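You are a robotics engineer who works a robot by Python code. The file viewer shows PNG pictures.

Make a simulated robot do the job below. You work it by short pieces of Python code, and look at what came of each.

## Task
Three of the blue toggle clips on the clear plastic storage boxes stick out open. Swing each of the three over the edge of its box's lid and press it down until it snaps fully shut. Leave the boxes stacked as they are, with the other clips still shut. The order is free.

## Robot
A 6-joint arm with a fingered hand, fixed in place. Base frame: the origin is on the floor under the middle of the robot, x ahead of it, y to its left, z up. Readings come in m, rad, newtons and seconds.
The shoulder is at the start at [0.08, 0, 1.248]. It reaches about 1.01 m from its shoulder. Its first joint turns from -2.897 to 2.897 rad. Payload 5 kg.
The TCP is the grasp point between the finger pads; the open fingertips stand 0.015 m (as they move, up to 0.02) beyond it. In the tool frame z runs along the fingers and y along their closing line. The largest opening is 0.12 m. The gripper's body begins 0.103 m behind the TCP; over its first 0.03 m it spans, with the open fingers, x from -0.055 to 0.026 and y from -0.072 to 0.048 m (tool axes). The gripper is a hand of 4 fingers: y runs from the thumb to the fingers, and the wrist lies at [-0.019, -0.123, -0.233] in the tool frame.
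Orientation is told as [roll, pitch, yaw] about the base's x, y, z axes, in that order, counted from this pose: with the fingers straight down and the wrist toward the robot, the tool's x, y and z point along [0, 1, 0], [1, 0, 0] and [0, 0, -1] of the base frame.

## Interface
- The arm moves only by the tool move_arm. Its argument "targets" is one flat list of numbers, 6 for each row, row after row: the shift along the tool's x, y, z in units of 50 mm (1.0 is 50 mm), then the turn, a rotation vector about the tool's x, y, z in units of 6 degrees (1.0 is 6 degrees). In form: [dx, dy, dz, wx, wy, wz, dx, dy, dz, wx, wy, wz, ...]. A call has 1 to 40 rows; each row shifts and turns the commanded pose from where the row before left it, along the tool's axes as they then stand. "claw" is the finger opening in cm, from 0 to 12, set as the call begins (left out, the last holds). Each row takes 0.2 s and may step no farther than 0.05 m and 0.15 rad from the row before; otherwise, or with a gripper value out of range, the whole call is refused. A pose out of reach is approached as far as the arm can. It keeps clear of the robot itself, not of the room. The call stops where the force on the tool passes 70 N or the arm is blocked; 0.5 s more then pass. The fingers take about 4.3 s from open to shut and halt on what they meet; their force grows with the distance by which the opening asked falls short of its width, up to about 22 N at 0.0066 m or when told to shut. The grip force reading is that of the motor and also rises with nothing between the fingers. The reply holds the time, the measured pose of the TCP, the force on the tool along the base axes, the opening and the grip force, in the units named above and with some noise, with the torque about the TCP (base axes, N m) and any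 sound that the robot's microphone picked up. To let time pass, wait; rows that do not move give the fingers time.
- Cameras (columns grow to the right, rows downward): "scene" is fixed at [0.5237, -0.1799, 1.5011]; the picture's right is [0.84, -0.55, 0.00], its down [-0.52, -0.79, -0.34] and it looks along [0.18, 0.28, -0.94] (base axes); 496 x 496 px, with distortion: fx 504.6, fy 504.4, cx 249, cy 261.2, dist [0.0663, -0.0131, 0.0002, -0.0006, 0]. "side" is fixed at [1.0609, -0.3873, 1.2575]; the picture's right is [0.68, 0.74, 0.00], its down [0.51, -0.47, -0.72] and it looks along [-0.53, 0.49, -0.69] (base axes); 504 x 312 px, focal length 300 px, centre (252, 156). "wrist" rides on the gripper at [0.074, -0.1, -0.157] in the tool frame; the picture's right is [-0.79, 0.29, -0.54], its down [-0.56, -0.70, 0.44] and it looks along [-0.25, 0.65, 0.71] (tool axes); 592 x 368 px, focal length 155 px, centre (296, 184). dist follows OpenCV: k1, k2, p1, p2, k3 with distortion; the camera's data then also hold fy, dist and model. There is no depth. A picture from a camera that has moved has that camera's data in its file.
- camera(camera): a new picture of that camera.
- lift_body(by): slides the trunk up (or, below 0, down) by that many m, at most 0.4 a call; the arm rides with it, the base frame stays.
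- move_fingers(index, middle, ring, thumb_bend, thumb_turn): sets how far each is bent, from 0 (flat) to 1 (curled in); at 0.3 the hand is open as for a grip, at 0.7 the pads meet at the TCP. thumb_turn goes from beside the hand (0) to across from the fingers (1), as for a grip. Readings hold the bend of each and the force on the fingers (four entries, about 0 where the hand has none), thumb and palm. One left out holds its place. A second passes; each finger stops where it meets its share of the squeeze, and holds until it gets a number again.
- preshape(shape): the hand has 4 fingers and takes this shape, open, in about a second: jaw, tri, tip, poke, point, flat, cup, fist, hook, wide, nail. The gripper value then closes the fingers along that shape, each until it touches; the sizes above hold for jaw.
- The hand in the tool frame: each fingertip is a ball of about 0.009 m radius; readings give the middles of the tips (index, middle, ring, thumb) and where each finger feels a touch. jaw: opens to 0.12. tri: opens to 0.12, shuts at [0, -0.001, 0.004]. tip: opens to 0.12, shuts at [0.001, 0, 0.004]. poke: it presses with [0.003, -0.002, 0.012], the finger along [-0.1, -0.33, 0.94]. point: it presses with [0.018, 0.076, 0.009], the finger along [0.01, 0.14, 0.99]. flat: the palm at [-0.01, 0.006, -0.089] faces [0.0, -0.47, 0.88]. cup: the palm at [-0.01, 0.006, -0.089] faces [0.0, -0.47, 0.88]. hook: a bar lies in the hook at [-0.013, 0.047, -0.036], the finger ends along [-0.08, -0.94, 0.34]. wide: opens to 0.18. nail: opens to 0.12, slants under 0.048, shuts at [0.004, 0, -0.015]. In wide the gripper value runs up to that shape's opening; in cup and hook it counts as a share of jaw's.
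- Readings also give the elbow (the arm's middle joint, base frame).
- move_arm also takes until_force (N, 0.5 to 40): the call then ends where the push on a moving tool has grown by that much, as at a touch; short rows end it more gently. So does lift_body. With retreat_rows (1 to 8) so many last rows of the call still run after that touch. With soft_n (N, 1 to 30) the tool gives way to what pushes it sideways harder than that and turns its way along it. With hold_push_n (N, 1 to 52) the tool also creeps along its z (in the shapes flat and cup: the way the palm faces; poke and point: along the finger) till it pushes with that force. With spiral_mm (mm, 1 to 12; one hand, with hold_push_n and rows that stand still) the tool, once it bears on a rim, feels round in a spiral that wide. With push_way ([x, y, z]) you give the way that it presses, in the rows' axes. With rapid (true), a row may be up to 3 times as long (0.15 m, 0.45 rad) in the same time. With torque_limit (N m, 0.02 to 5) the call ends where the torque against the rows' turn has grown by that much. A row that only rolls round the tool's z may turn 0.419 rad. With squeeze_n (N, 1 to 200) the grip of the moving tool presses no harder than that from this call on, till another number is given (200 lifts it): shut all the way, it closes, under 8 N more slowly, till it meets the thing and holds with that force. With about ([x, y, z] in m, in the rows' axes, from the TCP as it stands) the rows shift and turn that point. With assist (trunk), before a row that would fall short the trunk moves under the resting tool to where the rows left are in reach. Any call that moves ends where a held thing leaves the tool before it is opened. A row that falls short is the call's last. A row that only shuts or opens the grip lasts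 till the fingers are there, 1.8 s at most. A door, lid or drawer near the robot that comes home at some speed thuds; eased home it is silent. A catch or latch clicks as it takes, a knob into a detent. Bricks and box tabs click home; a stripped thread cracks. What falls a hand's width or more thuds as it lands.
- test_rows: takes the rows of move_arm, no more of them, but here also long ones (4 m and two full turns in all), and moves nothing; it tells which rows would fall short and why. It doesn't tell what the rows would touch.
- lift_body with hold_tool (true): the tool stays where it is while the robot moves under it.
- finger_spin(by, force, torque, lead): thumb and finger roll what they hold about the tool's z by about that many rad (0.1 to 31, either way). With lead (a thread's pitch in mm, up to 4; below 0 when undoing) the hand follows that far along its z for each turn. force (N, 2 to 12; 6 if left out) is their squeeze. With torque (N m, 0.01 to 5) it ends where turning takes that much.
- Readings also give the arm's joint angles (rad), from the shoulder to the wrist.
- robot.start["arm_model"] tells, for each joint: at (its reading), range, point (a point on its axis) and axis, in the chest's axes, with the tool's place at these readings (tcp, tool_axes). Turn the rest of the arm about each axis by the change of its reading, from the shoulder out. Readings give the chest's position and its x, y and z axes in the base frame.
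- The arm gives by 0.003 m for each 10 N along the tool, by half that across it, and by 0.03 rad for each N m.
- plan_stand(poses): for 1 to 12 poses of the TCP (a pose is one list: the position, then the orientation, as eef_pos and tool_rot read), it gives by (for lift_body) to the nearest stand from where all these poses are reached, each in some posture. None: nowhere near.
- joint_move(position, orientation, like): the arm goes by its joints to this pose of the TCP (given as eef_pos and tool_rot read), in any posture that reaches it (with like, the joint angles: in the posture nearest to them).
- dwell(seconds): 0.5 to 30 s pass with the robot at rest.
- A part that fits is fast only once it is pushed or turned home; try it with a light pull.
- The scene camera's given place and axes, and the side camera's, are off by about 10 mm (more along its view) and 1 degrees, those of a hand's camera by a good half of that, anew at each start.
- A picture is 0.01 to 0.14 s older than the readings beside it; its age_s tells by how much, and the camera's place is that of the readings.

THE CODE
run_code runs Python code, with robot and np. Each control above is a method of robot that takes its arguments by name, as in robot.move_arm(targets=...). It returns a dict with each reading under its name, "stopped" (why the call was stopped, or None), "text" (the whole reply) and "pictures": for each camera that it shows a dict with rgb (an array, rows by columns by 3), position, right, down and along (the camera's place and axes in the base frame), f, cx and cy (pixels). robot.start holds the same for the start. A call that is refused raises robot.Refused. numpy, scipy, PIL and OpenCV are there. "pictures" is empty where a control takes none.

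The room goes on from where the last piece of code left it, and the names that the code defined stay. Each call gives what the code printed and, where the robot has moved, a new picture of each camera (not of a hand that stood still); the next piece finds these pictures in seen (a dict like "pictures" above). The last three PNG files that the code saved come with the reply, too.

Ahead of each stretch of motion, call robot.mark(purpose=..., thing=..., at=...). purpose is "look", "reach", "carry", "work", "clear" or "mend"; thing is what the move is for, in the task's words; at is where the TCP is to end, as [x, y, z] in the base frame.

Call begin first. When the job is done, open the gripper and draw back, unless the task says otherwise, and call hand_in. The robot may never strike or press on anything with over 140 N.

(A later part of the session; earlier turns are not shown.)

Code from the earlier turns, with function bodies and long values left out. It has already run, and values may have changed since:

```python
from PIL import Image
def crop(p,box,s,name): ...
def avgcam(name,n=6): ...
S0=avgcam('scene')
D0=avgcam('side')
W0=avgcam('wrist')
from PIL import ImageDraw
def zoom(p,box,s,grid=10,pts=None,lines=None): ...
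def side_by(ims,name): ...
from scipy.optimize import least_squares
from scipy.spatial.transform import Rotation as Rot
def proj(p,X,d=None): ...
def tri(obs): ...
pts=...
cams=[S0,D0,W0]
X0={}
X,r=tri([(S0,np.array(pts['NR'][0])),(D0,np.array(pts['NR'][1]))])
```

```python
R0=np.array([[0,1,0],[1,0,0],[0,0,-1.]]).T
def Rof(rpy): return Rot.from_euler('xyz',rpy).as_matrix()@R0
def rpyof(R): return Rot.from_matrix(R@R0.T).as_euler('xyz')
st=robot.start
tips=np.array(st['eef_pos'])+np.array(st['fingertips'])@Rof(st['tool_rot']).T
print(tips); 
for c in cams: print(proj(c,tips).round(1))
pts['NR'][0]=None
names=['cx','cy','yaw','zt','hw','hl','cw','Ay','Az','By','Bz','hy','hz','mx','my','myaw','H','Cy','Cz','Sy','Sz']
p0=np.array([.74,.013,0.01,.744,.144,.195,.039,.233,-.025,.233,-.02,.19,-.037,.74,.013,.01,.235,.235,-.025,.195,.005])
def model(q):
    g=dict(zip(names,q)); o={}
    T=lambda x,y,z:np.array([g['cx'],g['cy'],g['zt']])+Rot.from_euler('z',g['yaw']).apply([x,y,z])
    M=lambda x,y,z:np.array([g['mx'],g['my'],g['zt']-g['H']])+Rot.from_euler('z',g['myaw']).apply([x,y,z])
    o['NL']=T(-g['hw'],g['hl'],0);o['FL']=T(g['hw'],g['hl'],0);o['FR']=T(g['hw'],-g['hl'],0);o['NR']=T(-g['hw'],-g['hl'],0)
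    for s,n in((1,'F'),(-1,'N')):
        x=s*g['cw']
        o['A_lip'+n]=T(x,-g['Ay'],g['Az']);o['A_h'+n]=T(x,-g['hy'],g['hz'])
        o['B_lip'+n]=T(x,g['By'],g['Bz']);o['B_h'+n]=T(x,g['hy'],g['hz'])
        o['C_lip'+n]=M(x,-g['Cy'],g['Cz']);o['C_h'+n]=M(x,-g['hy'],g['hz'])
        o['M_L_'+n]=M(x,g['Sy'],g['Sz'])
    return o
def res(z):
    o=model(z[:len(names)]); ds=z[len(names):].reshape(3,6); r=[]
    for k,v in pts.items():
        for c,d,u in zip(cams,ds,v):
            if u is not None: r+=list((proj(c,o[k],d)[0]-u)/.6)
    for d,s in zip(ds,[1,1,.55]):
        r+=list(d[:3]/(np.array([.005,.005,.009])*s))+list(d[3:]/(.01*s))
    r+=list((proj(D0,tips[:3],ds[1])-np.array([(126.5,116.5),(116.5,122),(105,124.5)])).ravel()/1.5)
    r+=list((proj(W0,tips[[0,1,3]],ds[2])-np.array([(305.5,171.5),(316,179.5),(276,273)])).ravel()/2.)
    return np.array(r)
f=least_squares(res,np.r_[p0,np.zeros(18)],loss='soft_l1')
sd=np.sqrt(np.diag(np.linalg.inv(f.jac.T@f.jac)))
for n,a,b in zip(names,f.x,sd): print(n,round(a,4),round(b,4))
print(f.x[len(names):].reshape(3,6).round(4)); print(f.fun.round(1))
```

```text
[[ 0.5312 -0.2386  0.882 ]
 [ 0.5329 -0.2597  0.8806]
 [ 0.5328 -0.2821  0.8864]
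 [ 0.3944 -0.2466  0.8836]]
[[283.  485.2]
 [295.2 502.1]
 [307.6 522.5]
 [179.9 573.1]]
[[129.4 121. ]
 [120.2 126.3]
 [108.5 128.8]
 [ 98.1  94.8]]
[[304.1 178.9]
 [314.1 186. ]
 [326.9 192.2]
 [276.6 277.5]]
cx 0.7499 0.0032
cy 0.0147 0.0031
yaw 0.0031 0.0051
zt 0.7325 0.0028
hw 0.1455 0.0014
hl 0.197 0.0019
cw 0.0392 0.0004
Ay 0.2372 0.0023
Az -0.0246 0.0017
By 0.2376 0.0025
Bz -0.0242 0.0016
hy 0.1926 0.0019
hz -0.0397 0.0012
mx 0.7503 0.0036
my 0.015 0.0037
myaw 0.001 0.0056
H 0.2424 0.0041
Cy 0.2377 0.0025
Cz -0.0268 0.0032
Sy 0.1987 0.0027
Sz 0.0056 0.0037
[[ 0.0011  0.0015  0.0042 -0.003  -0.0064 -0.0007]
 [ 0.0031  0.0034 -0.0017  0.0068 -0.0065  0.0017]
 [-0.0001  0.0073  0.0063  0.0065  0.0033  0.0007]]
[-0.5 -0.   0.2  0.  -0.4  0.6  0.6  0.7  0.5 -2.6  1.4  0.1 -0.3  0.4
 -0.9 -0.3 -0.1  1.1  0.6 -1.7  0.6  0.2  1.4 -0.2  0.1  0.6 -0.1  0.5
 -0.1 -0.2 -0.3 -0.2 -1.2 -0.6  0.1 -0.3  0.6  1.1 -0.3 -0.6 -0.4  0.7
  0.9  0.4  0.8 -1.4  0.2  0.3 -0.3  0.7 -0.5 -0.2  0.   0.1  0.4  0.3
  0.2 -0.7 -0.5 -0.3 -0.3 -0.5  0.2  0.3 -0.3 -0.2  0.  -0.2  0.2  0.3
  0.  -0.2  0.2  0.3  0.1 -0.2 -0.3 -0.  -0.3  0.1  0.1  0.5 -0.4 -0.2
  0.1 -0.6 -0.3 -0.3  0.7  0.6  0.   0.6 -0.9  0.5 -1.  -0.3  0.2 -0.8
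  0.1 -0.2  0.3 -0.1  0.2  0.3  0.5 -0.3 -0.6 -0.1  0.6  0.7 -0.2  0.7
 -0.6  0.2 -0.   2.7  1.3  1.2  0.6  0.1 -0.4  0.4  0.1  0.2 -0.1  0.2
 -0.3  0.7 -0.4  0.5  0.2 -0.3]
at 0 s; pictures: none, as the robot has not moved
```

```python
G=dict(zip(names,f.x)); dS,dD,dW=f.x[len(names):].reshape(3,6)
S0['d']=dS;D0['d']=dD;W0['d']=dW
def onplane(p,uv,ax,val):
    def mk(a): return np.insert(a,ax,val)
    r=least_squares(lambda a:proj(p,mk(a))[0]-np.array(uv),np.delete([.75,0,.6],ax)); return mk(r.x)
xf=G['cx']+G['cw']; xn=G['cx']-G['cw']
for n,c,uv,x in [('A plate tip bottom',D0,(215.5,244.3),xf),('A lip top',D0,(217.3,239.5),xf),('A hinge bottom',D0,(232.7,234),xf),('A knuckle top',D0,(234.3,230.5),xf),
  ('A near tip bottom',D0,(193.3,220.8),xn),('A near tip bottom w',W0,(281.5,161.7),xn),('A near hinge bottom w',W0,(268,155.5),xn),
  ('B near hinge bottom',W0,(135.5,60.3),xn),('B near tip bottom',W0,(111.3,37.5),xn),('B lip top',W0,(111.5,33.3),xn),('B knuckle',W0,(132.7,54),xn),
  ('C tip bottom',D0,(222.7,291.7),xf),('C hinge bottom',D0,(236.7,281.7),xf),('C near tip bottom',D0,(205.5,270.8),xn),
  ('ML top outer',W0,(143.3,114),xn),('ML lip inner',W0,(146,117.3),xn),('ML bottom outer',W0,(146,124.5),xn),('ML bottom inner',W0,(148.5,126.7),xn),
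  ('ML top outer s',D0,(329.4,191),xf),('ML lip inner s',D0,(327,193.5),xf),('ML bottom inner s',D0,(325,201.5),xf)]:
    X=onplane(c,uv,0,x); print(n,X.round(4), round(abs(X[1]-G['cy']),4))
# cardboard box
print(tri([(D0,np.array((263.5,222))),(W0,np.array((176,178.5)))]))
AM=robot.start['arm_model']; q0=np.array(AM['at']); rng=np.array(AM['range']); AP=np.array(AM['point']); AA=np.array(AM['axis'])
act=[0,1,3,4,5,6]
def fk(q,cz):
    R=np.eye(3); t=np.zeros(3); js=[]
    for i in range(7):
        js.append(R@AP[i]+t)
        if i==2: continue
        Ri=Rot.from_rotvec(AA[i]/np.linalg.norm(AA[i])*(q[i]-q0[i])).as_matrix()
        t=t+R@(AP[i]-Ri@AP[i]); R=R@Ri
    o=np.array([0.0003,-0.0009,cz])
    return R@np.array(AM['tcp'])+t+o, R@np.array(AM['tool_axes']).T, np.array(js)+o
def ik(p,R,cz,qs):
    def mk(a): return np.insert(a,2,0)
    def r(a):
        P_,R_,_=fk(mk(a),cz); return np.r_[P_-p,0.3*Rot.from_matrix(R_@R.T).as_rotvec()]
    s=least_squares(r,np.clip(np.array(qs)[act],rng[act,0]+1e-3,rng[act,1]-1e-3),bounds=(rng[act,0],rng[act,1]))
    return mk(s.x),np.linalg.norm(s.fun)
def Rypr(psi,th,roll=0):
    # tool z: yaw psi, th below horizontal; roll 0 = back of the hand up
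    return Rot.from_euler('z',psi,degrees=True).as_matrix()@Rot.from_euler('y',-(90-th),degrees=True).as_matrix()@R0@Rot.from_euler('z',roll,degrees=True).as_matrix()
tipP=np.array([0.018,0.075,0.0])
for nm,tp,sg in [('C',(.75,-.215,.43),1),('A',(.75,-.2,.72),1),('B',(.75,.24,.68),-1)]:
  for psi in (45,60,75):
    for th in (25,40):
      for roll in (0,45,90):
        R=Rypr(sg*psi,th,roll if sg>0 else roll-45); p=np.array(tp)-R@tipP
        best=[]
        for qs in ([.7*sg,.9,0,1.2,1,-1.2,-1],[.7*sg,.9,0,1.2,-1,-1.2,1]):
            q,e=ik(p,R,.848,qs); best.append((e,q))
        e,q=min(best,key=lambda a:a[0])
        print(nm,psi,th,roll if sg>0 else roll-45,round(e,3),q.round(2),fk(q,.848)[2][[3,5]].round(2).tolist())
```

```text
A plate tip bottom [ 0.7891 -0.227   0.6959] 0.2417
A lip top [ 0.7891 -0.2212  0.7081] 0.2359
A hinge bottom [ 0.7891 -0.1814  0.6841] 0.1961
A knuckle top [ 0.7891 -0.1765  0.6927] 0.1912
A near tip bottom [ 0.7107 -0.2273  0.6942] 0.2421
A near tip bottom w [ 0.7107 -0.2268  0.696 ] 0.2415
A near hinge bottom w [ 0.7107 -0.1829  0.6833] 0.1976
B near hinge bottom [0.7107 0.2065 0.6821] 0.1918
B near tip bottom [0.7107 0.2569 0.6964] 0.2422
B lip top [0.7107 0.2533 0.7076] 0.2386
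B knuckle [0.7107 0.2106 0.694 ] 0.1959
C tip bottom [ 0.7891 -0.2273  0.4519] 0.242
C hinge bottom [ 0.7891 -0.1795  0.4369] 0.1942
C near tip bottom [ 0.7107 -0.2255  0.446 ] 0.2402
ML top outer [0.7107 0.2173 0.4988] 0.2026
ML lip inner [0.7107 0.2099 0.4909] 0.1952
ML bottom outer [0.7107 0.2157 0.4517] 0.201
ML bottom inner [0.7107 0.2077 0.4482] 0.193
ML top outer s [0.7891 0.2211 0.4924] 0.2063
ML lip inner s [0.7891 0.2091 0.4896] 0.1944
ML bottom inner s [0.7891 0.2115 0.4448] 0.1967
(array([0.65065238, 0.06354471, 0.31844971]), array([-0.23382467,  0.18414307, -0.16221015, -0.26607773]))
C 45 25 0 0.059 [ 0.74  0.83  0.    0.21  1.76 -1.51 -2.12] [[0.32, -0.22, 0.6], [0.52, -0.41, 0.4]]
C 45 25 45 0.0 [ 0.71  0.38  0.    0.98  1.74 -1.08 -1.14] [[0.22, -0.12, 0.49], [0.47, -0.33, 0.38]]
C 45 25 90 0.0 [ 0.57  0.15  0.    1.66  0.85 -0.87  0.41] [[0.16, -0.05, 0.45], [0.45, -0.24, 0.49]]
C 45 40 0 0.025 [ 0.76  0.91  0.    0.21  1.53 -1.47 -2.03] [[0.33, -0.24, 0.63], [0.54, -0.44, 0.45]]
C 45 40 45 0.0 [ 0.71  0.34  0.    1.27  1.33 -1.07 -0.83] [[0.21, -0.11, 0.48], [0.47, -0.34, 0.45]]
C 45 40 90 0.0 [ 0.51  0.19  0.    1.78  0.51 -1.06  0.55] [[0.18, -0.06, 0.46], [0.47, -0.22, 0.55]]
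C 60 25 0 0.106 [ 0.73  0.88  0.    0.21  1.63 -1.62 -2.06] [[0.33, -0.23, 0.62], [0.54, -0.42, 0.43]]
C 60 25 45 0.002 [ 0.75  0.8   0.    0.21  1.73 -1.41 -1.45] [[0.31, -0.22, 0.59], [0.51, -0.4, 0.38]]
C 60 25 90 0.0 [ 0.68  0.29  0.    1.47  1.09 -1.15  0.11] [[0.2, -0.1, 0.47], [0.47, -0.31, 0.49]]
C 60 40 0 0.076 [ 0.74  0.96  0.    0.21  1.42 -1.59 -2.02] [[0.34, -0.24, 0.65], [0.56, -0.44, 0.48]]
C 60 40 45 0.0 [ 0.76  0.58  0.    0.87  1.4  -1.34 -1.06] [[0.27, -0.18, 0.53], [0.51, -0.41, 0.45]]
C 60 40 90 0.0 [ 0.63  0.31  0.    1.61  0.79 -1.24  0.21] [[0.21, -0.09, 0.47], [0.48, -0.29, 0.55]]
C 75 25 0 0.153 [ 0.71  0.93  0.    0.21  1.52 -1.74 -2.03] [[0.35, -0.23, 0.64], [0.57, -0.42, 0.46]]
C 75 25 45 0.05 [ 0.76  0.86  0.    0.21  1.57 -1.54 -1.39] [[0.32, -0.23, 0.61], [0.53, -0.42, 0.42]]
C 75 25 90 0.0 [ 0.74  0.49  0.    1.16  1.21 -1.39 -0.13] [[0.25, -0.15, 0.51], [0.5, -0.38, 0.49]]
C 75 40 0 0.125 [ 0.71  1.01  0.    0.21  1.31 -1.7  -2.04] [[0.36, -0.24, 0.66], [0.59, -0.44, 0.51]]
C 75 40 45 0.02 [ 0.76  0.94  0.    0.21  1.37 -1.49 -1.42] [[0.34, -0.24, 0.64], [0.55, -0.45, 0.47]]
C 75 40 90 0.0 [ 0.7   0.47  0.    1.36  0.96 -1.42 -0.07] [[0.25, -0.14, 0.5], [0.51, -0.36, 0.55]]
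A 45 25 0 0.0 [ 0.73  0.78  0.    1.05  1.76 -1.46 -1.32] [[0.32, -0.21, 0.59], [0.57, -0.43, 0.64]]
A 45 25 45 0.0 [ 0.68  0.44  0.    1.77  1.27 -1.11 -0.18] [[0.24, -0.13, 0.5], [0.47, -0.32, 0.67]]
A 45 25 90 0.0 [ 0.54  0.5   0.    2.13  0.59 -1.49  1.  ] [[0.28, -0.12, 0.51], [0.45, -0.22, 0.78]]
A 45 40 0 0.0 [ 0.74  0.84  0.    1.18  1.51 -1.56 -1.12] [[0.32, -0.22, 0.61], [0.56, -0.44, 0.72]]
A 45 40 45 0.0 [ 0.69  0.54  0.    1.85  1.04 -1.36 -0.05] [[0.27, -0.16, 0.52], [0.47, -0.32, 0.74]]
A 45 40 90 0.0 [ 0.48  0.63  0.    2.12  0.42 -1.76  0.92] [[0.32, -0.13, 0.54], [0.47, -0.2, 0.84]]
A 60 25 0 0.006 [ 0.71  1.2   0.    0.21  1.75 -1.77 -1.7 ] [[0.38, -0.26, 0.74], [0.63, -0.47, 0.64]]
A 60 25 45 0.0 [ 0.73  0.6   0.    1.48  1.5  -1.34 -0.36] [[0.28, -0.18, 0.54], [0.51, -0.39, 0.67]]
A 60 25 90 0.0 [ 0.66  0.59  0.    1.94  0.92 -1.56  0.78] [[0.28, -0.16, 0.53], [0.47, -0.3, 0.78]]
A 60 40 0 0.0 [ 0.72  1.16  0.    0.51  1.54 -1.77 -1.48] [[0.37, -0.26, 0.72], [0.63, -0.48, 0.72]]
A 60 40 45 0.0 [ 0.74  0.69  0.    1.55  1.28 -1.51 -0.28] [[0.29, -0.2, 0.56], [0.51, -0.39, 0.74]]
A 60 40 90 0.0 [ 0.61  0.69  0.    1.96  0.74 -1.77  0.73] [[0.32, -0.17, 0.56], [0.48, -0.28, 0.84]]
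A 75 25 0 0.059 [ 0.68  1.22  0.    0.21  1.71 -1.89 -1.66] [[0.39, -0.25, 0.75], [0.64, -0.46, 0.66]]
A 75 25 45 0.0 [ 0.74  0.82  0.    1.08  1.63 -1.59 -0.55] [[0.32, -0.22, 0.6], [0.57, -0.44, 0.67]]
A 75 25 90 0.0 [ 0.72  0.71  0.    1.67  1.17 -1.66  0.56] [[0.3, -0.2, 0.57], [0.5, -0.37, 0.78]]
A 75 40 0 0.049 [ 0.69  1.32  0.    0.21  1.47 -1.89 -1.67] [[0.39, -0.26, 0.78], [0.65, -0.47, 0.73]]
A 75 40 45 0.0 [ 0.74  0.89  0.    1.16  1.42 -1.68 -0.52] [[0.33, -0.23, 0.62], [0.57, -0.45, 0.74]]
A 75 40 90 0.0 [ 0.68  0.79  0.    1.72  0.97 -1.81  0.5 ] [[0.33, -0.2, 0.59], [0.51, -0.34, 0.84]]
B 45 25 -45 0.0 [-0.69  0.4   0.    1.87 -1.25 -1.14  0.12] [[0.23, 0.12, 0.49], [0.45, 0.31, 0.68]]
B 45 25 0 0.0 [-0.77  0.62  0.    1.23 -1.77 -1.5   1.29] [[0.27, 0.19, 0.54], [0.51, 0.42, 0.6]]
B 45 25 45 0.029 [-0.76  1.19  0.    0.21 -1.54 -1.93  2.44] [[0.36, 0.27, 0.73], [0.6, 0.5, 0.64]]
B 45 40 -45 0.0 [-0.68  0.5   0.    1.93 -1.02 -1.37  0.01] [[0.26, 0.14, 0.51], [0.45, 0.3, 0.74]]
B 45 40 0 0.0 [-0.79  0.68  0.    1.37 -1.53 -1.6   1.09] [[0.28, 0.2, 0.56], [0.51, 0.43, 0.68]]
B 45 40 45 0.015 [-0.76  1.29  0.    0.21 -1.33 -1.94  2.32] [[0.37, 0.28, 0.77], [0.61, 0.51, 0.71]]
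B 60 25 -45 0.0 [-0.77  0.55  0.    1.61 -1.5  -1.38  0.29] [[0.26, 0.17, 0.52], [0.48, 0.38, 0.68]]
B 60 25 0 0.0 [-0.77  0.9   0.    0.71 -1.8  -1.81  1.48] [[0.33, 0.24, 0.63], [0.57, 0.48, 0.6]]
B 60 25 45 0.083 [-0.73  1.23  0.    0.19 -1.49 -2.01  2.44] [[0.38, 0.26, 0.75], [0.62, 0.48, 0.66]]
B 60 40 -45 0.0 [-0.75  0.63  0.    1.68 -1.28 -1.54  0.22] [[0.28, 0.18, 0.54], [0.48, 0.37, 0.74]]
B 60 40 0 0.0 [-0.79  0.92  0.    0.9  -1.58 -1.84  1.33] [[0.33, 0.25, 0.63], [0.56, 0.49, 0.68]]
B 60 40 45 0.071 [-0.73  1.34  0.    0.13 -1.25 -2.01  2.43] [[0.38, 0.27, 0.79], [0.63, 0.49, 0.72]]
B 75 25 -45 0.0 [-0.79  0.74  0.    1.25 -1.65 -1.63  0.45] [[0.29, 0.21, 0.57], [0.52, 0.45, 0.68]]
B 75 25 0 0.037 [-0.76  1.16  0.    0.22 -1.68 -2.01  1.7 ] [[0.36, 0.27, 0.72], [0.6, 0.49, 0.61]]
B 75 25 45 0.145 [-0.68  1.3   0.    0.06 -1.39 -2.01  2.54] [[0.39, 0.25, 0.78], [0.65, 0.46, 0.67]]
B 75 40 -45 0.0 [-0.78  0.8   0.    1.34 -1.45 -1.73  0.43] [[0.31, 0.22, 0.59], [0.52, 0.44, 0.74]]
B 75 40 0 0.025 [-0.76  1.27  0.    0.19 -1.44 -2.01  1.74] [[0.37, 0.28, 0.76], [0.61, 0.51, 0.69]]
B 75 40 45 0.13 [-0.68  1.4   0.    0.03 -1.14 -2.01  2.56] [[0.4, 0.25, 0.82], [0.66, 0.46, 0.73]]
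at 0 s; pictures: none, as the robot has not moved
```

```python
for n,c,uv,z in [('table edge',D0,(240,43),.73),('table edge2',D0,(300,38),.73),('table edge3',D0,(180,30),.73),('table edge4',D0,(380,12),.73),('table leg',D0,(261,170),0),('leg',S0,(53,314),0),('leg2',S0,(60,178),0),('ladder',S0,(138,70),0),('ladder',D0,(425,178),0),('bin',S0,(377,133),0),('black',S0,(433,203),0),('base',S0,(110,410),.25)]:
    print(n,onplane(c,uv,2,z).round(2))
fd=np.array([-0.1,-0.33,0.94]); fd/=np.linalg.norm(fd)
tipP=np.array([0.003,-0.002,0.012])-0.009*fd
for nm,tp,sg in [('C',(.75,-.225,.425),1),('A',(.75,-.2,.726),1),('B',(.75,.255,.67),-1)]:
  for psi in (45,55):
    for th in (5,15):
      for roll in (55,75,90):
        R=Rypr(sg*psi,th,sg*roll); p=np.array(tp)-R@tipP
        q,e=ik(p,R,.898,[.7*sg,.6,0,1.5,sg,-1.2,0])
        print(nm,psi,th,sg*roll,round(e,3),q.round(2),'fd',(R@fd).round(2),'n_tool',(R.T@[0,sg,0]).round(2),fk(q,.898)[2][5].round(2))
```

```text
table edge [0.16 0.39 0.73]
table edge2 [0.3  0.61 0.73]
table edge3 [-0.11  0.28  0.73]
table edge4 [0.36 1.14 0.73]
table leg [0.25 0.45 0.  ]
leg [0.24 0.44 0.  ]
leg2 [0.47 0.85 0.  ]
ladder [0.9  1.09 0.  ]
ladder [0.92 1.08 0.  ]
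bin [1.46 0.41 0.  ]
black [1.44 0.1  0.  ]
base [0.3  0.06 0.25]
C 45 5 55 0.015 [ 0.65  0.7   0.    0.21  2.23 -1.23 -1.43] fd [ 0.49  0.8  -0.35] n_tool [ 0.46 -0.54  0.7 ] [ 0.51 -0.33  0.37]
C 45 5 75 0.0 [ 0.64  0.48  0.    0.7   2.01 -0.92 -0.84] fd [ 0.44  0.86 -0.26] n_tool [ 0.24 -0.67  0.7 ] [ 0.5  -0.31  0.39]
C 45 5 90 0.0 [ 0.63  0.39  0.    0.95  1.7  -0.78 -0.31] fd [ 0.42  0.89 -0.18] n_tool [ 0.06 -0.71  0.7 ] [ 0.49 -0.31  0.42]
C 45 15 55 0.0 [ 0.67  0.59  0.    0.54  2.   -1.07 -1.25] fd [ 0.44  0.74 -0.5 ] n_tool [ 0.56 -0.47  0.68] [ 0.51 -0.34  0.4 ]
C 45 15 75 0.0 [ 0.65  0.41  0.    0.95  1.69 -0.82 -0.59] fd [ 0.4   0.81 -0.42] n_tool [ 0.36 -0.64  0.68] [ 0.5  -0.32  0.43]
C 45 15 90 0.0 [ 0.63  0.36  0.    1.13  1.35 -0.75 -0.06] fd [ 0.39  0.86 -0.34] n_tool [ 0.18 -0.71  0.68] [ 0.5  -0.3   0.46]
C 55 5 55 0.038 [ 0.68  0.73  0.    0.21  2.07 -1.3  -1.31] fd [ 0.35  0.87 -0.35] n_tool [ 0.39 -0.43  0.82] [ 0.51 -0.35  0.39]
C 55 5 75 0.006 [ 0.68  0.74  0.    0.21  1.98 -1.17 -0.99] fd [ 0.29  0.92 -0.26] n_tool [ 0.22 -0.54  0.82] [ 0.51 -0.35  0.4 ]
C 55 5 90 0.0 [ 0.68  0.55  0.    0.68  1.71 -1.   -0.41] fd [ 0.26  0.95 -0.18] n_tool [ 0.07 -0.57  0.82] [ 0.51 -0.35  0.42]
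C 55 15 55 0.017 [ 0.7   0.78  0.    0.21  1.93 -1.25 -1.32] fd [ 0.31  0.81 -0.5 ] n_tool [ 0.5  -0.35  0.79] [ 0.52 -0.37  0.41]
C 55 15 75 0.0 [ 0.69  0.58  0.    0.67  1.7  -1.04 -0.71] fd [ 0.25  0.87 -0.42] n_tool [ 0.35 -0.5   0.79] [ 0.52 -0.36  0.43]
C 55 15 90 0.0 [ 0.67  0.49  0.    0.92  1.43 -0.95 -0.21] fd [ 0.24  0.91 -0.34] n_tool [ 0.21 -0.57  0.79] [ 0.51 -0.35  0.46]
A 45 5 55 0.0 [ 0.62  0.44  0.    1.57  1.55 -0.82 -0.21] fd [ 0.49  0.8  -0.35] n_tool [ 0.46 -0.54  0.7 ] [ 0.52 -0.31  0.66]
A 45 5 75 0.0 [ 0.6   0.42  0.    1.72  1.14 -0.86  0.43] fd [ 0.44  0.86 -0.26] n_tool [ 0.24 -0.67  0.7 ] [ 0.5  -0.29  0.69]
A 45 5 90 0.0 [ 0.59  0.44  0.    1.79  0.92 -1.    0.84] fd [ 0.42  0.89 -0.18] n_tool [ 0.06 -0.71  0.7 ] [ 0.49 -0.28  0.72]
A 45 15 55 0.0 [ 0.63  0.48  0.    1.64  1.3  -0.94 -0.05] fd [ 0.44  0.74 -0.5 ] n_tool [ 0.56 -0.47  0.68] [ 0.51 -0.32  0.7 ]
A 45 15 75 0.0 [ 0.61  0.47  0.    1.77  0.96 -1.02  0.51] fd [ 0.4   0.81 -0.42] n_tool [ 0.36 -0.64  0.68] [ 0.5  -0.29  0.73]
A 45 15 90 0.0 [ 0.59  0.49  0.    1.84  0.77 -1.17  0.87] fd [ 0.39  0.86 -0.34] n_tool [ 0.18 -0.71  0.68] [ 0.5  -0.28  0.76]
A 55 5 55 0.0 [ 0.65  0.55  0.    1.39  1.68 -1.01 -0.29] fd [ 0.35  0.87 -0.35] n_tool [ 0.39 -0.43  0.82] [ 0.54 -0.35  0.66]
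A 55 5 75 0.0 [ 0.65  0.51  0.    1.56  1.34 -1.02  0.28] fd [ 0.29  0.92 -0.26] n_tool [ 0.22 -0.54  0.82] [ 0.52 -0.33  0.69]
A 55 5 90 0.0 [ 0.64  0.52  0.    1.65  1.13 -1.12  0.67] fd [ 0.26  0.95 -0.18] n_tool [ 0.07 -0.57  0.82] [ 0.51 -0.32  0.72]
A 55 15 55 0.0 [ 0.66  0.58  0.    1.47  1.47 -1.1  -0.18] fd [ 0.31  0.81 -0.5 ] n_tool [ 0.5  -0.35  0.79] [ 0.53 -0.36  0.7 ]
A 55 15 75 0.0 [ 0.65  0.56  0.    1.62  1.17 -1.14  0.35] fd [ 0.25  0.87 -0.42] n_tool [ 0.35 -0.5   0.79] [ 0.52 -0.33  0.73]
A 55 15 90 0.0 [ 0.64  0.57  0.    1.69  0.98 -1.25  0.7 ] fd [ 0.24  0.91 -0.34] n_tool [ 0.21 -0.57  0.79] [ 0.51 -0.32  0.76]
B 45 5 -55 0.0 [-0.69  0.45  0.    1.5  -1.63 -0.89  0.29] fd [ 0.42 -0.89 -0.19] n_tool [-0.46 -0.54  0.7 ] [0.5  0.34 0.64]
B 45 5 -75 0.0 [-0.68  0.46  0.    1.62 -1.25 -0.9  -0.32] fd [ 0.42 -0.91 -0.07] n_tool [-0.24 -0.67  0.7 ] [0.49 0.33 0.68]
B 45 5 -90 0.0 [-0.67  0.5   0.    1.66 -1.03 -1.01 -0.72] fd [ 0.43 -0.9   0.02] n_tool [-0.06 -0.71  0.7 ] [0.5  0.33 0.71]
B 45 15 -55 0.0 [-0.69  0.48  0.    1.58 -1.38 -0.97  0.14] fd [ 0.39 -0.85 -0.35] n_tool [-0.56 -0.47  0.68] [0.5  0.34 0.68]
B 45 15 -75 0.0 [-0.67  0.5   0.    1.67 -1.05 -1.02 -0.41] fd [ 0.4  -0.89 -0.23] n_tool [-0.36 -0.64  0.68] [0.5  0.33 0.72]
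B 45 15 -90 0.0 [-0.65  0.55  0.    1.7  -0.85 -1.14 -0.77] fd [ 0.43 -0.89 -0.15] n_tool [-0.18 -0.71  0.68] [0.51 0.32 0.75]
B 55 5 -55 0.0 [-0.72  0.56  0.    1.32 -1.73 -1.09  0.35] fd [ 0.26 -0.95 -0.19] n_tool [-0.39 -0.43  0.82] [0.52 0.39 0.64]
B 55 5 -75 0.0 [-0.72  0.56  0.    1.45 -1.42 -1.07 -0.19] fd [ 0.26 -0.96 -0.07] n_tool [-0.22 -0.54  0.82] [0.51 0.38 0.68]
B 55 5 -90 0.0 [-0.71  0.59  0.    1.49 -1.22 -1.14 -0.56] fd [ 0.27 -0.96  0.02] n_tool [-0.07 -0.57  0.82] [0.51 0.38 0.71]
B 55 15 -55 0.0 [-0.73  0.59  0.    1.4  -1.53 -1.15  0.25] fd [ 0.24 -0.91 -0.35] n_tool [-0.5  -0.35  0.79] [0.52 0.39 0.68]
B 55 15 -75 0.0 [-0.71  0.59  0.    1.51 -1.23 -1.16 -0.26] fd [ 0.24 -0.94 -0.23] n_tool [-0.35 -0.5   0.79] [0.51 0.37 0.72]
B 55 15 -90 0.0 [-0.69  0.63  0.    1.54 -1.05 -1.24 -0.6 ] fd [ 0.26 -0.95 -0.15] n_tool [-0.21 -0.57  0.79] [0.52 0.37 0.75]
at 0 s; pictures: none, as the robot has not moved
```

```python
from scipy.spatial.transform import Slerp
def pose(r): return np.array(r['eef_pos']),Rof(r['tool_rot'])
def rows_of(p,R,path):
    out=[]
    for p2,R2 in path:
        out+=list(R.T@(p2-p)/.05)+list(Rot.from_matrix(R.T@R2).as_rotvec()/np.radians(6)); p,R=p2,R2
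    return [float(x) for x in out]
def ease(n):
    t=np.arange(1,n+1)/n; return .35*t+.65*(3*t**2-2*t**3)
def bez(P,t):
    P=np.array(P,float)
    while len(P)>1: P=P[:-1]*(1-t)+P[1:]*t
    return P[0]
def curve(P,Ra,Rb,n):
    s=Slerp([0,1],Rot.from_matrix([Ra,Rb])); return [(bez(P,t),s(min(t,1)).as_matrix()) for t in ease(n)]
RR=Rypr(52,10,85)
preC=np.array([.738,-.265,.420])-RR@tipP
robot.mark(purpose='reach',thing='open clip on the middle box',at=preC.tolist())
r=robot.preshape(shape='poke'); print(r['text'])
r=robot.lift_body(by=-0.39); print(r['text'])
p,R=pose(r)
path=curve([p,(.6,-.30,.44),preC],R,RR,16)
q=np.array(r['joint angles'])
for a,b in path:
    q,e=ik(a,b,r['chest position'][2],q); print(a.round(3),q.round(2),round(e,4))
rows=rows_of(p,R,path); print(np.linalg.norm(np.array(rows).reshape(-1,6)[:,3:],axis=1).max()*np.radians(6))
print(robot.test_rows(targets=rows)['text'])
```

```text
time: 1.6
eef_pos: [0.4636, -0.2464, 0.886]
tool_rot: [0.0, 0.0, 0.0]
wrist_force: [0.7, -0.2, -0.9]
torque: [0.04, 0.04, 0.01]
grip_width: 0.0002
gripper_force: 0.0
shape: poke
bend: [0.66, 0.9, 0.92, 1.0, 0.93]
finger forces: [0.0, 0.0, 0.0, 0.0, 0.0, 0.0]
fingertips: [[0.0029, 0.0077, 0.0054], [-0.0116, -0.0044, -0.0482], [-0.033, -0.0086, -0.0585], [0.0137, -0.0011, -0.0443]]
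joint angles: [0.794, 0.262, 0.0, 2.26, 0.489, -1.988, -0.469]
elbow: [0.1806, -0.1032, 0.8622]
trunk travel left (down, up): [-0.527, 0.313]
chest position: [0.0001, -0.0009, 1.2477]
chest axes: [[1.0, 0.0, 0.0001], [0.0, 1.0, 0.0001], [-0.0001, -0.0001, 1.0]]
time: 6.7
eef_pos: [0.4638, -0.2455, 0.4957]
tool_rot: [0.0, 0.0, 0.0]
wrist_force: [0.3, 0.9, -0.1]
torque: [-0.02, -0.01, 0.0]
grip_width: 0.0002
gripper_force: 0.1
shape: poke
bend: [0.71, 0.93, 0.95, 1.0, 1.0]
finger forces: [0.0, 0.0, 0.1, 0.1, 0.0, 0.1]
fingertips: [[0.0041, 0.0018, 0.0035], [-0.0118, -0.0055, -0.055], [-0.0337, -0.009, -0.0653], [0.0082, -0.004, -0.0484]]
joint angles: [0.794, 0.262, 0.0, 2.262, 0.49, -1.991, -0.468]
elbow: [0.1803, -0.1027, 0.4751]
trunk travel left (down, up): [-0.137, 0.703]
chest position: [0.0003, -0.0001, 0.8577]
chest axes: [[1.0, 0.0, -0.0001], [0.0, 1.0, 0.0001], [0.0001, -0.0001, 1.0]]
[ 0.472 -0.249  0.492] [ 0.8   0.27  0.    2.22  0.52 -1.96 -0.45] 0.0
[ 0.483 -0.253  0.488] [ 0.82  0.28  0.    2.17  0.56 -1.92 -0.41] 0.0
[ 0.498 -0.258  0.482] [ 0.83  0.29  0.    2.1   0.61 -1.87 -0.38] 0.0
[ 0.515 -0.263  0.476] [ 0.85  0.3   0.    2.02  0.66 -1.81 -0.33] 0.0
[ 0.535 -0.268  0.469] [ 0.86  0.32  0.    1.93  0.72 -1.74 -0.3 ] 0.0
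[ 0.555 -0.272  0.462] [ 0.87  0.33  0.    1.83  0.79 -1.66 -0.26] 0.0
[ 0.577 -0.276  0.455] [ 0.87  0.35  0.    1.73  0.86 -1.57 -0.23] 0.0
[ 0.6   -0.278  0.448] [ 0.87  0.37  0.    1.62  0.93 -1.49 -0.2 ] 0.0
[ 0.622 -0.28   0.442] [ 0.86  0.38  0.    1.51  1.01 -1.4  -0.19] 0.0
[ 0.644 -0.28   0.436] [ 0.85  0.4   0.    1.4   1.09 -1.32 -0.18] 0.0
[ 0.665 -0.279  0.431] [ 0.83  0.42  0.    1.3   1.17 -1.23 -0.18] 0.0
[ 0.684 -0.277  0.427] [ 0.81  0.44  0.    1.2   1.26 -1.16 -0.2 ] 0.0
[ 0.701 -0.275  0.423] [ 0.79  0.46  0.    1.11  1.35 -1.1  -0.22] 0.0
[ 0.716 -0.272  0.42 ] [ 0.77  0.48  0.    1.02  1.44 -1.05 -0.25] 0.0
[ 0.727 -0.27   0.418] [ 0.75  0.49  0.    0.95  1.52 -1.02 -0.29] 0.0
[ 0.735 -0.268  0.417] [ 0.74  0.51  0.    0.9   1.57 -0.99 -0.31] 0.0
0.12306108593930742
every row is in reach
fingertips at the last pose, as now bent (base frame): [[0.738, -0.265, 0.421], [0.697, -0.31, 0.415], [0.687, -0.32, 0.395], [0.702, -0.302, 0.433]]
at 7 s; pictures: scene, wrist, side
```

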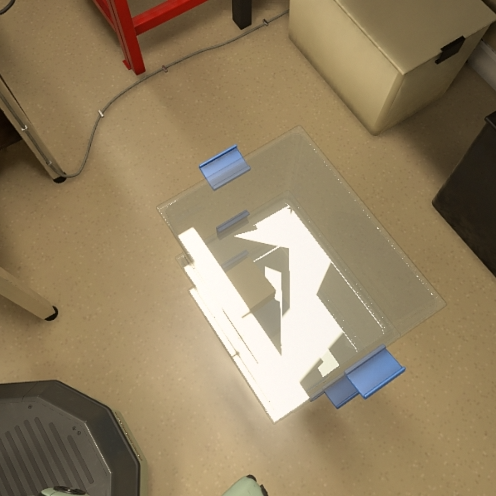

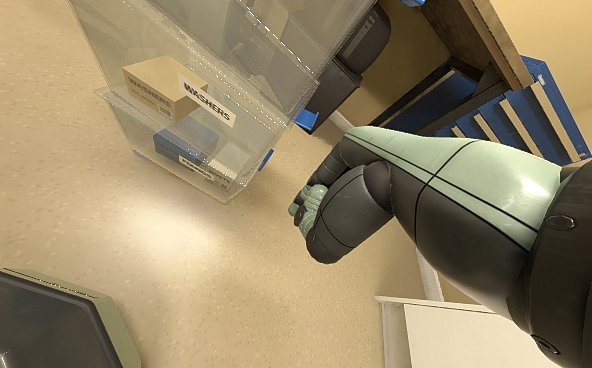

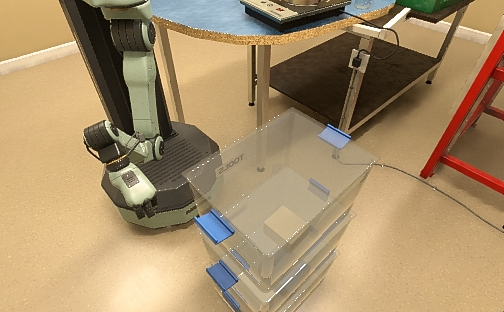

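```python
W1=avgcam('wrist'); W1['d']=dW
o=model(f.x[:len(names)])
zoom(W1,(245,70,335,185),9,10,proj(W1,[o[k] for k in ['C_lipF','C_lipN','C_hF','C_hN']])).save('a.png')
camT=np.array([0.074,-0.1,-0.157])
cp=np.array([a+b@camT for a,b in path]); print(cp[::3].round(3))
robot.mark(purpose='reach',thing='open clip on the middle box',at=preC.tolist())
r=robot.move_arm(targets=rows); print(r['text'])
W2=avgcam('wrist'); W2['d']=dW
zoom(W2,(150,90,370,290),5,10,proj(W2,[o[k] for k in ['C_lipF','C_lipN','C_hF','C_hN']])).save('b.png')
```

```text
[[ 0.37  -0.179  0.651]
 [ 0.405 -0.219  0.637]
 [ 0.451 -0.267  0.61 ]
 [ 0.498 -0.302  0.572]
 [ 0.538 -0.316  0.533]
 [ 0.563 -0.316  0.508]]
time: 10.4
eef_pos: [0.7349, -0.269, 0.4173]
tool_rot: [1.396, -0.085, -0.654]
wrist_force: [-0.5, -0.1, 0.2]
torque: [-0.03, 0.03, 0.03]
grip_width: 0.0002
gripper_force: 0.1
shape: poke
bend: [0.71, 0.93, 0.95, 1.0, 1.0]
finger forces: [0.0, 0.1, 0.0, 0.1, 0.0, 0.1]
fingertips: [[0.0041, 0.0018, 0.0035], [-0.0118, -0.0055, -0.055], [-0.0337, -0.009, -0.0653], [0.0082, -0.004, -0.0484]]
joint angles: [0.74, 0.508, 0.0, 0.901, 1.571, -0.991, -0.309]
elbow: [0.2501, -0.1564, 0.5212]
joints allow a turn about the tool's z of: [1.92, -0.349]
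trunk travel left (down, up): [-0.137, 0.703]
chest position: [0.0002, -0.0001, 0.858]
chest axes: [[1.0, 0.0, 0.0], [0.0, 1.0, 0.0001], [0.0, -0.0001, 1.0]]
at 10 s; pictures: scene, wrist, side, a.png, b.png
```

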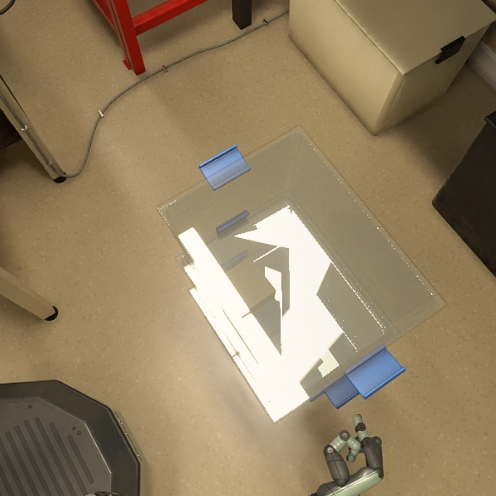

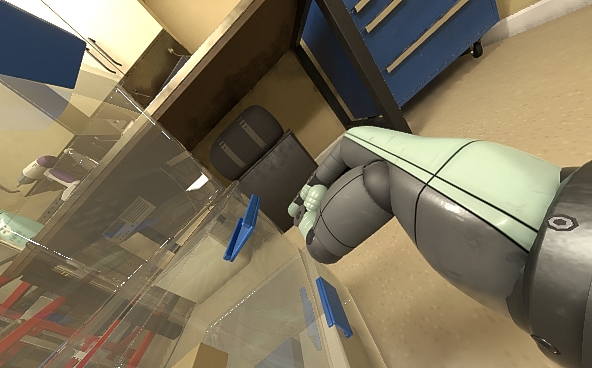

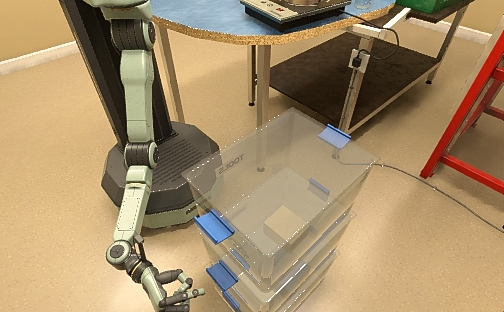

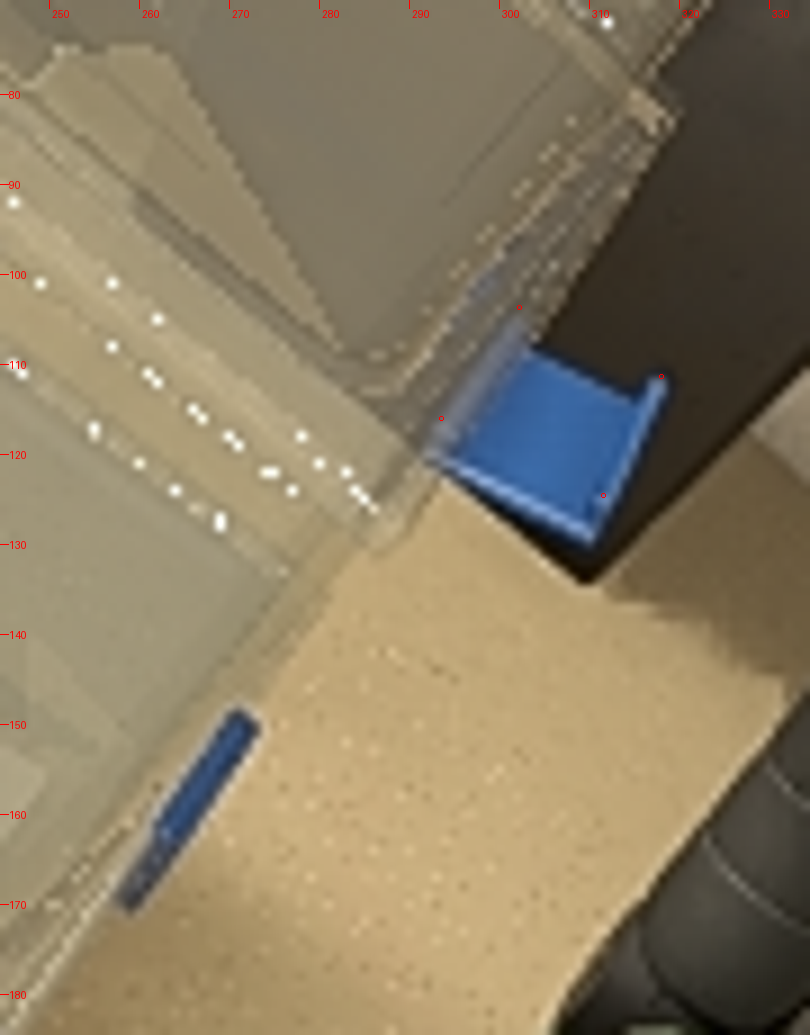

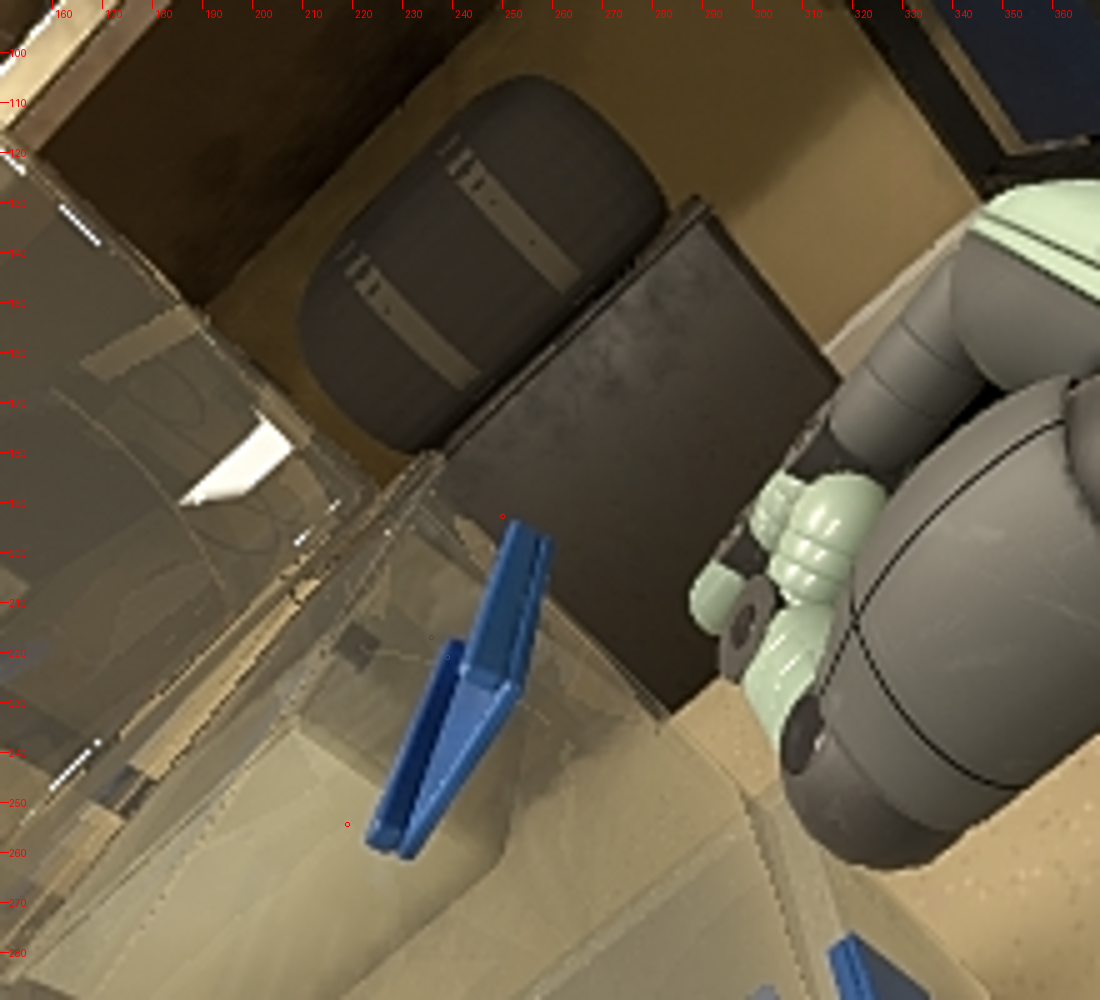

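```python
S2=avgcam('scene'); D2=avgcam('side'); S2['d']=dS; D2['d']=dD
def tipsof(r):
    p,R=pose(r); return p+np.array(r['fingertips'])@R.T
t2=tipsof(r); print(t2)
side_by([zoom(S2,(325,385,385,465),10,10,proj(S2,t2)),zoom(D2,(165,260,245,312),10,10,proj(D2,t2))],'a.png')
zoom(W2,(210,180,325,270),10,10,proj(W2,t2)).save('b.png')
zoom(W2,(295,265,375,350),10,10).save('c.png')
```

```text
[[ 0.738623   -0.26661264  0.42086928]
 [ 0.69649044 -0.31038685  0.41478521]
 [ 0.68656741 -0.32035942  0.39478442]
 [ 0.70249693 -0.30241938  0.43339304]]
at 10 s; pictures: a.png, b.png, c.png
```

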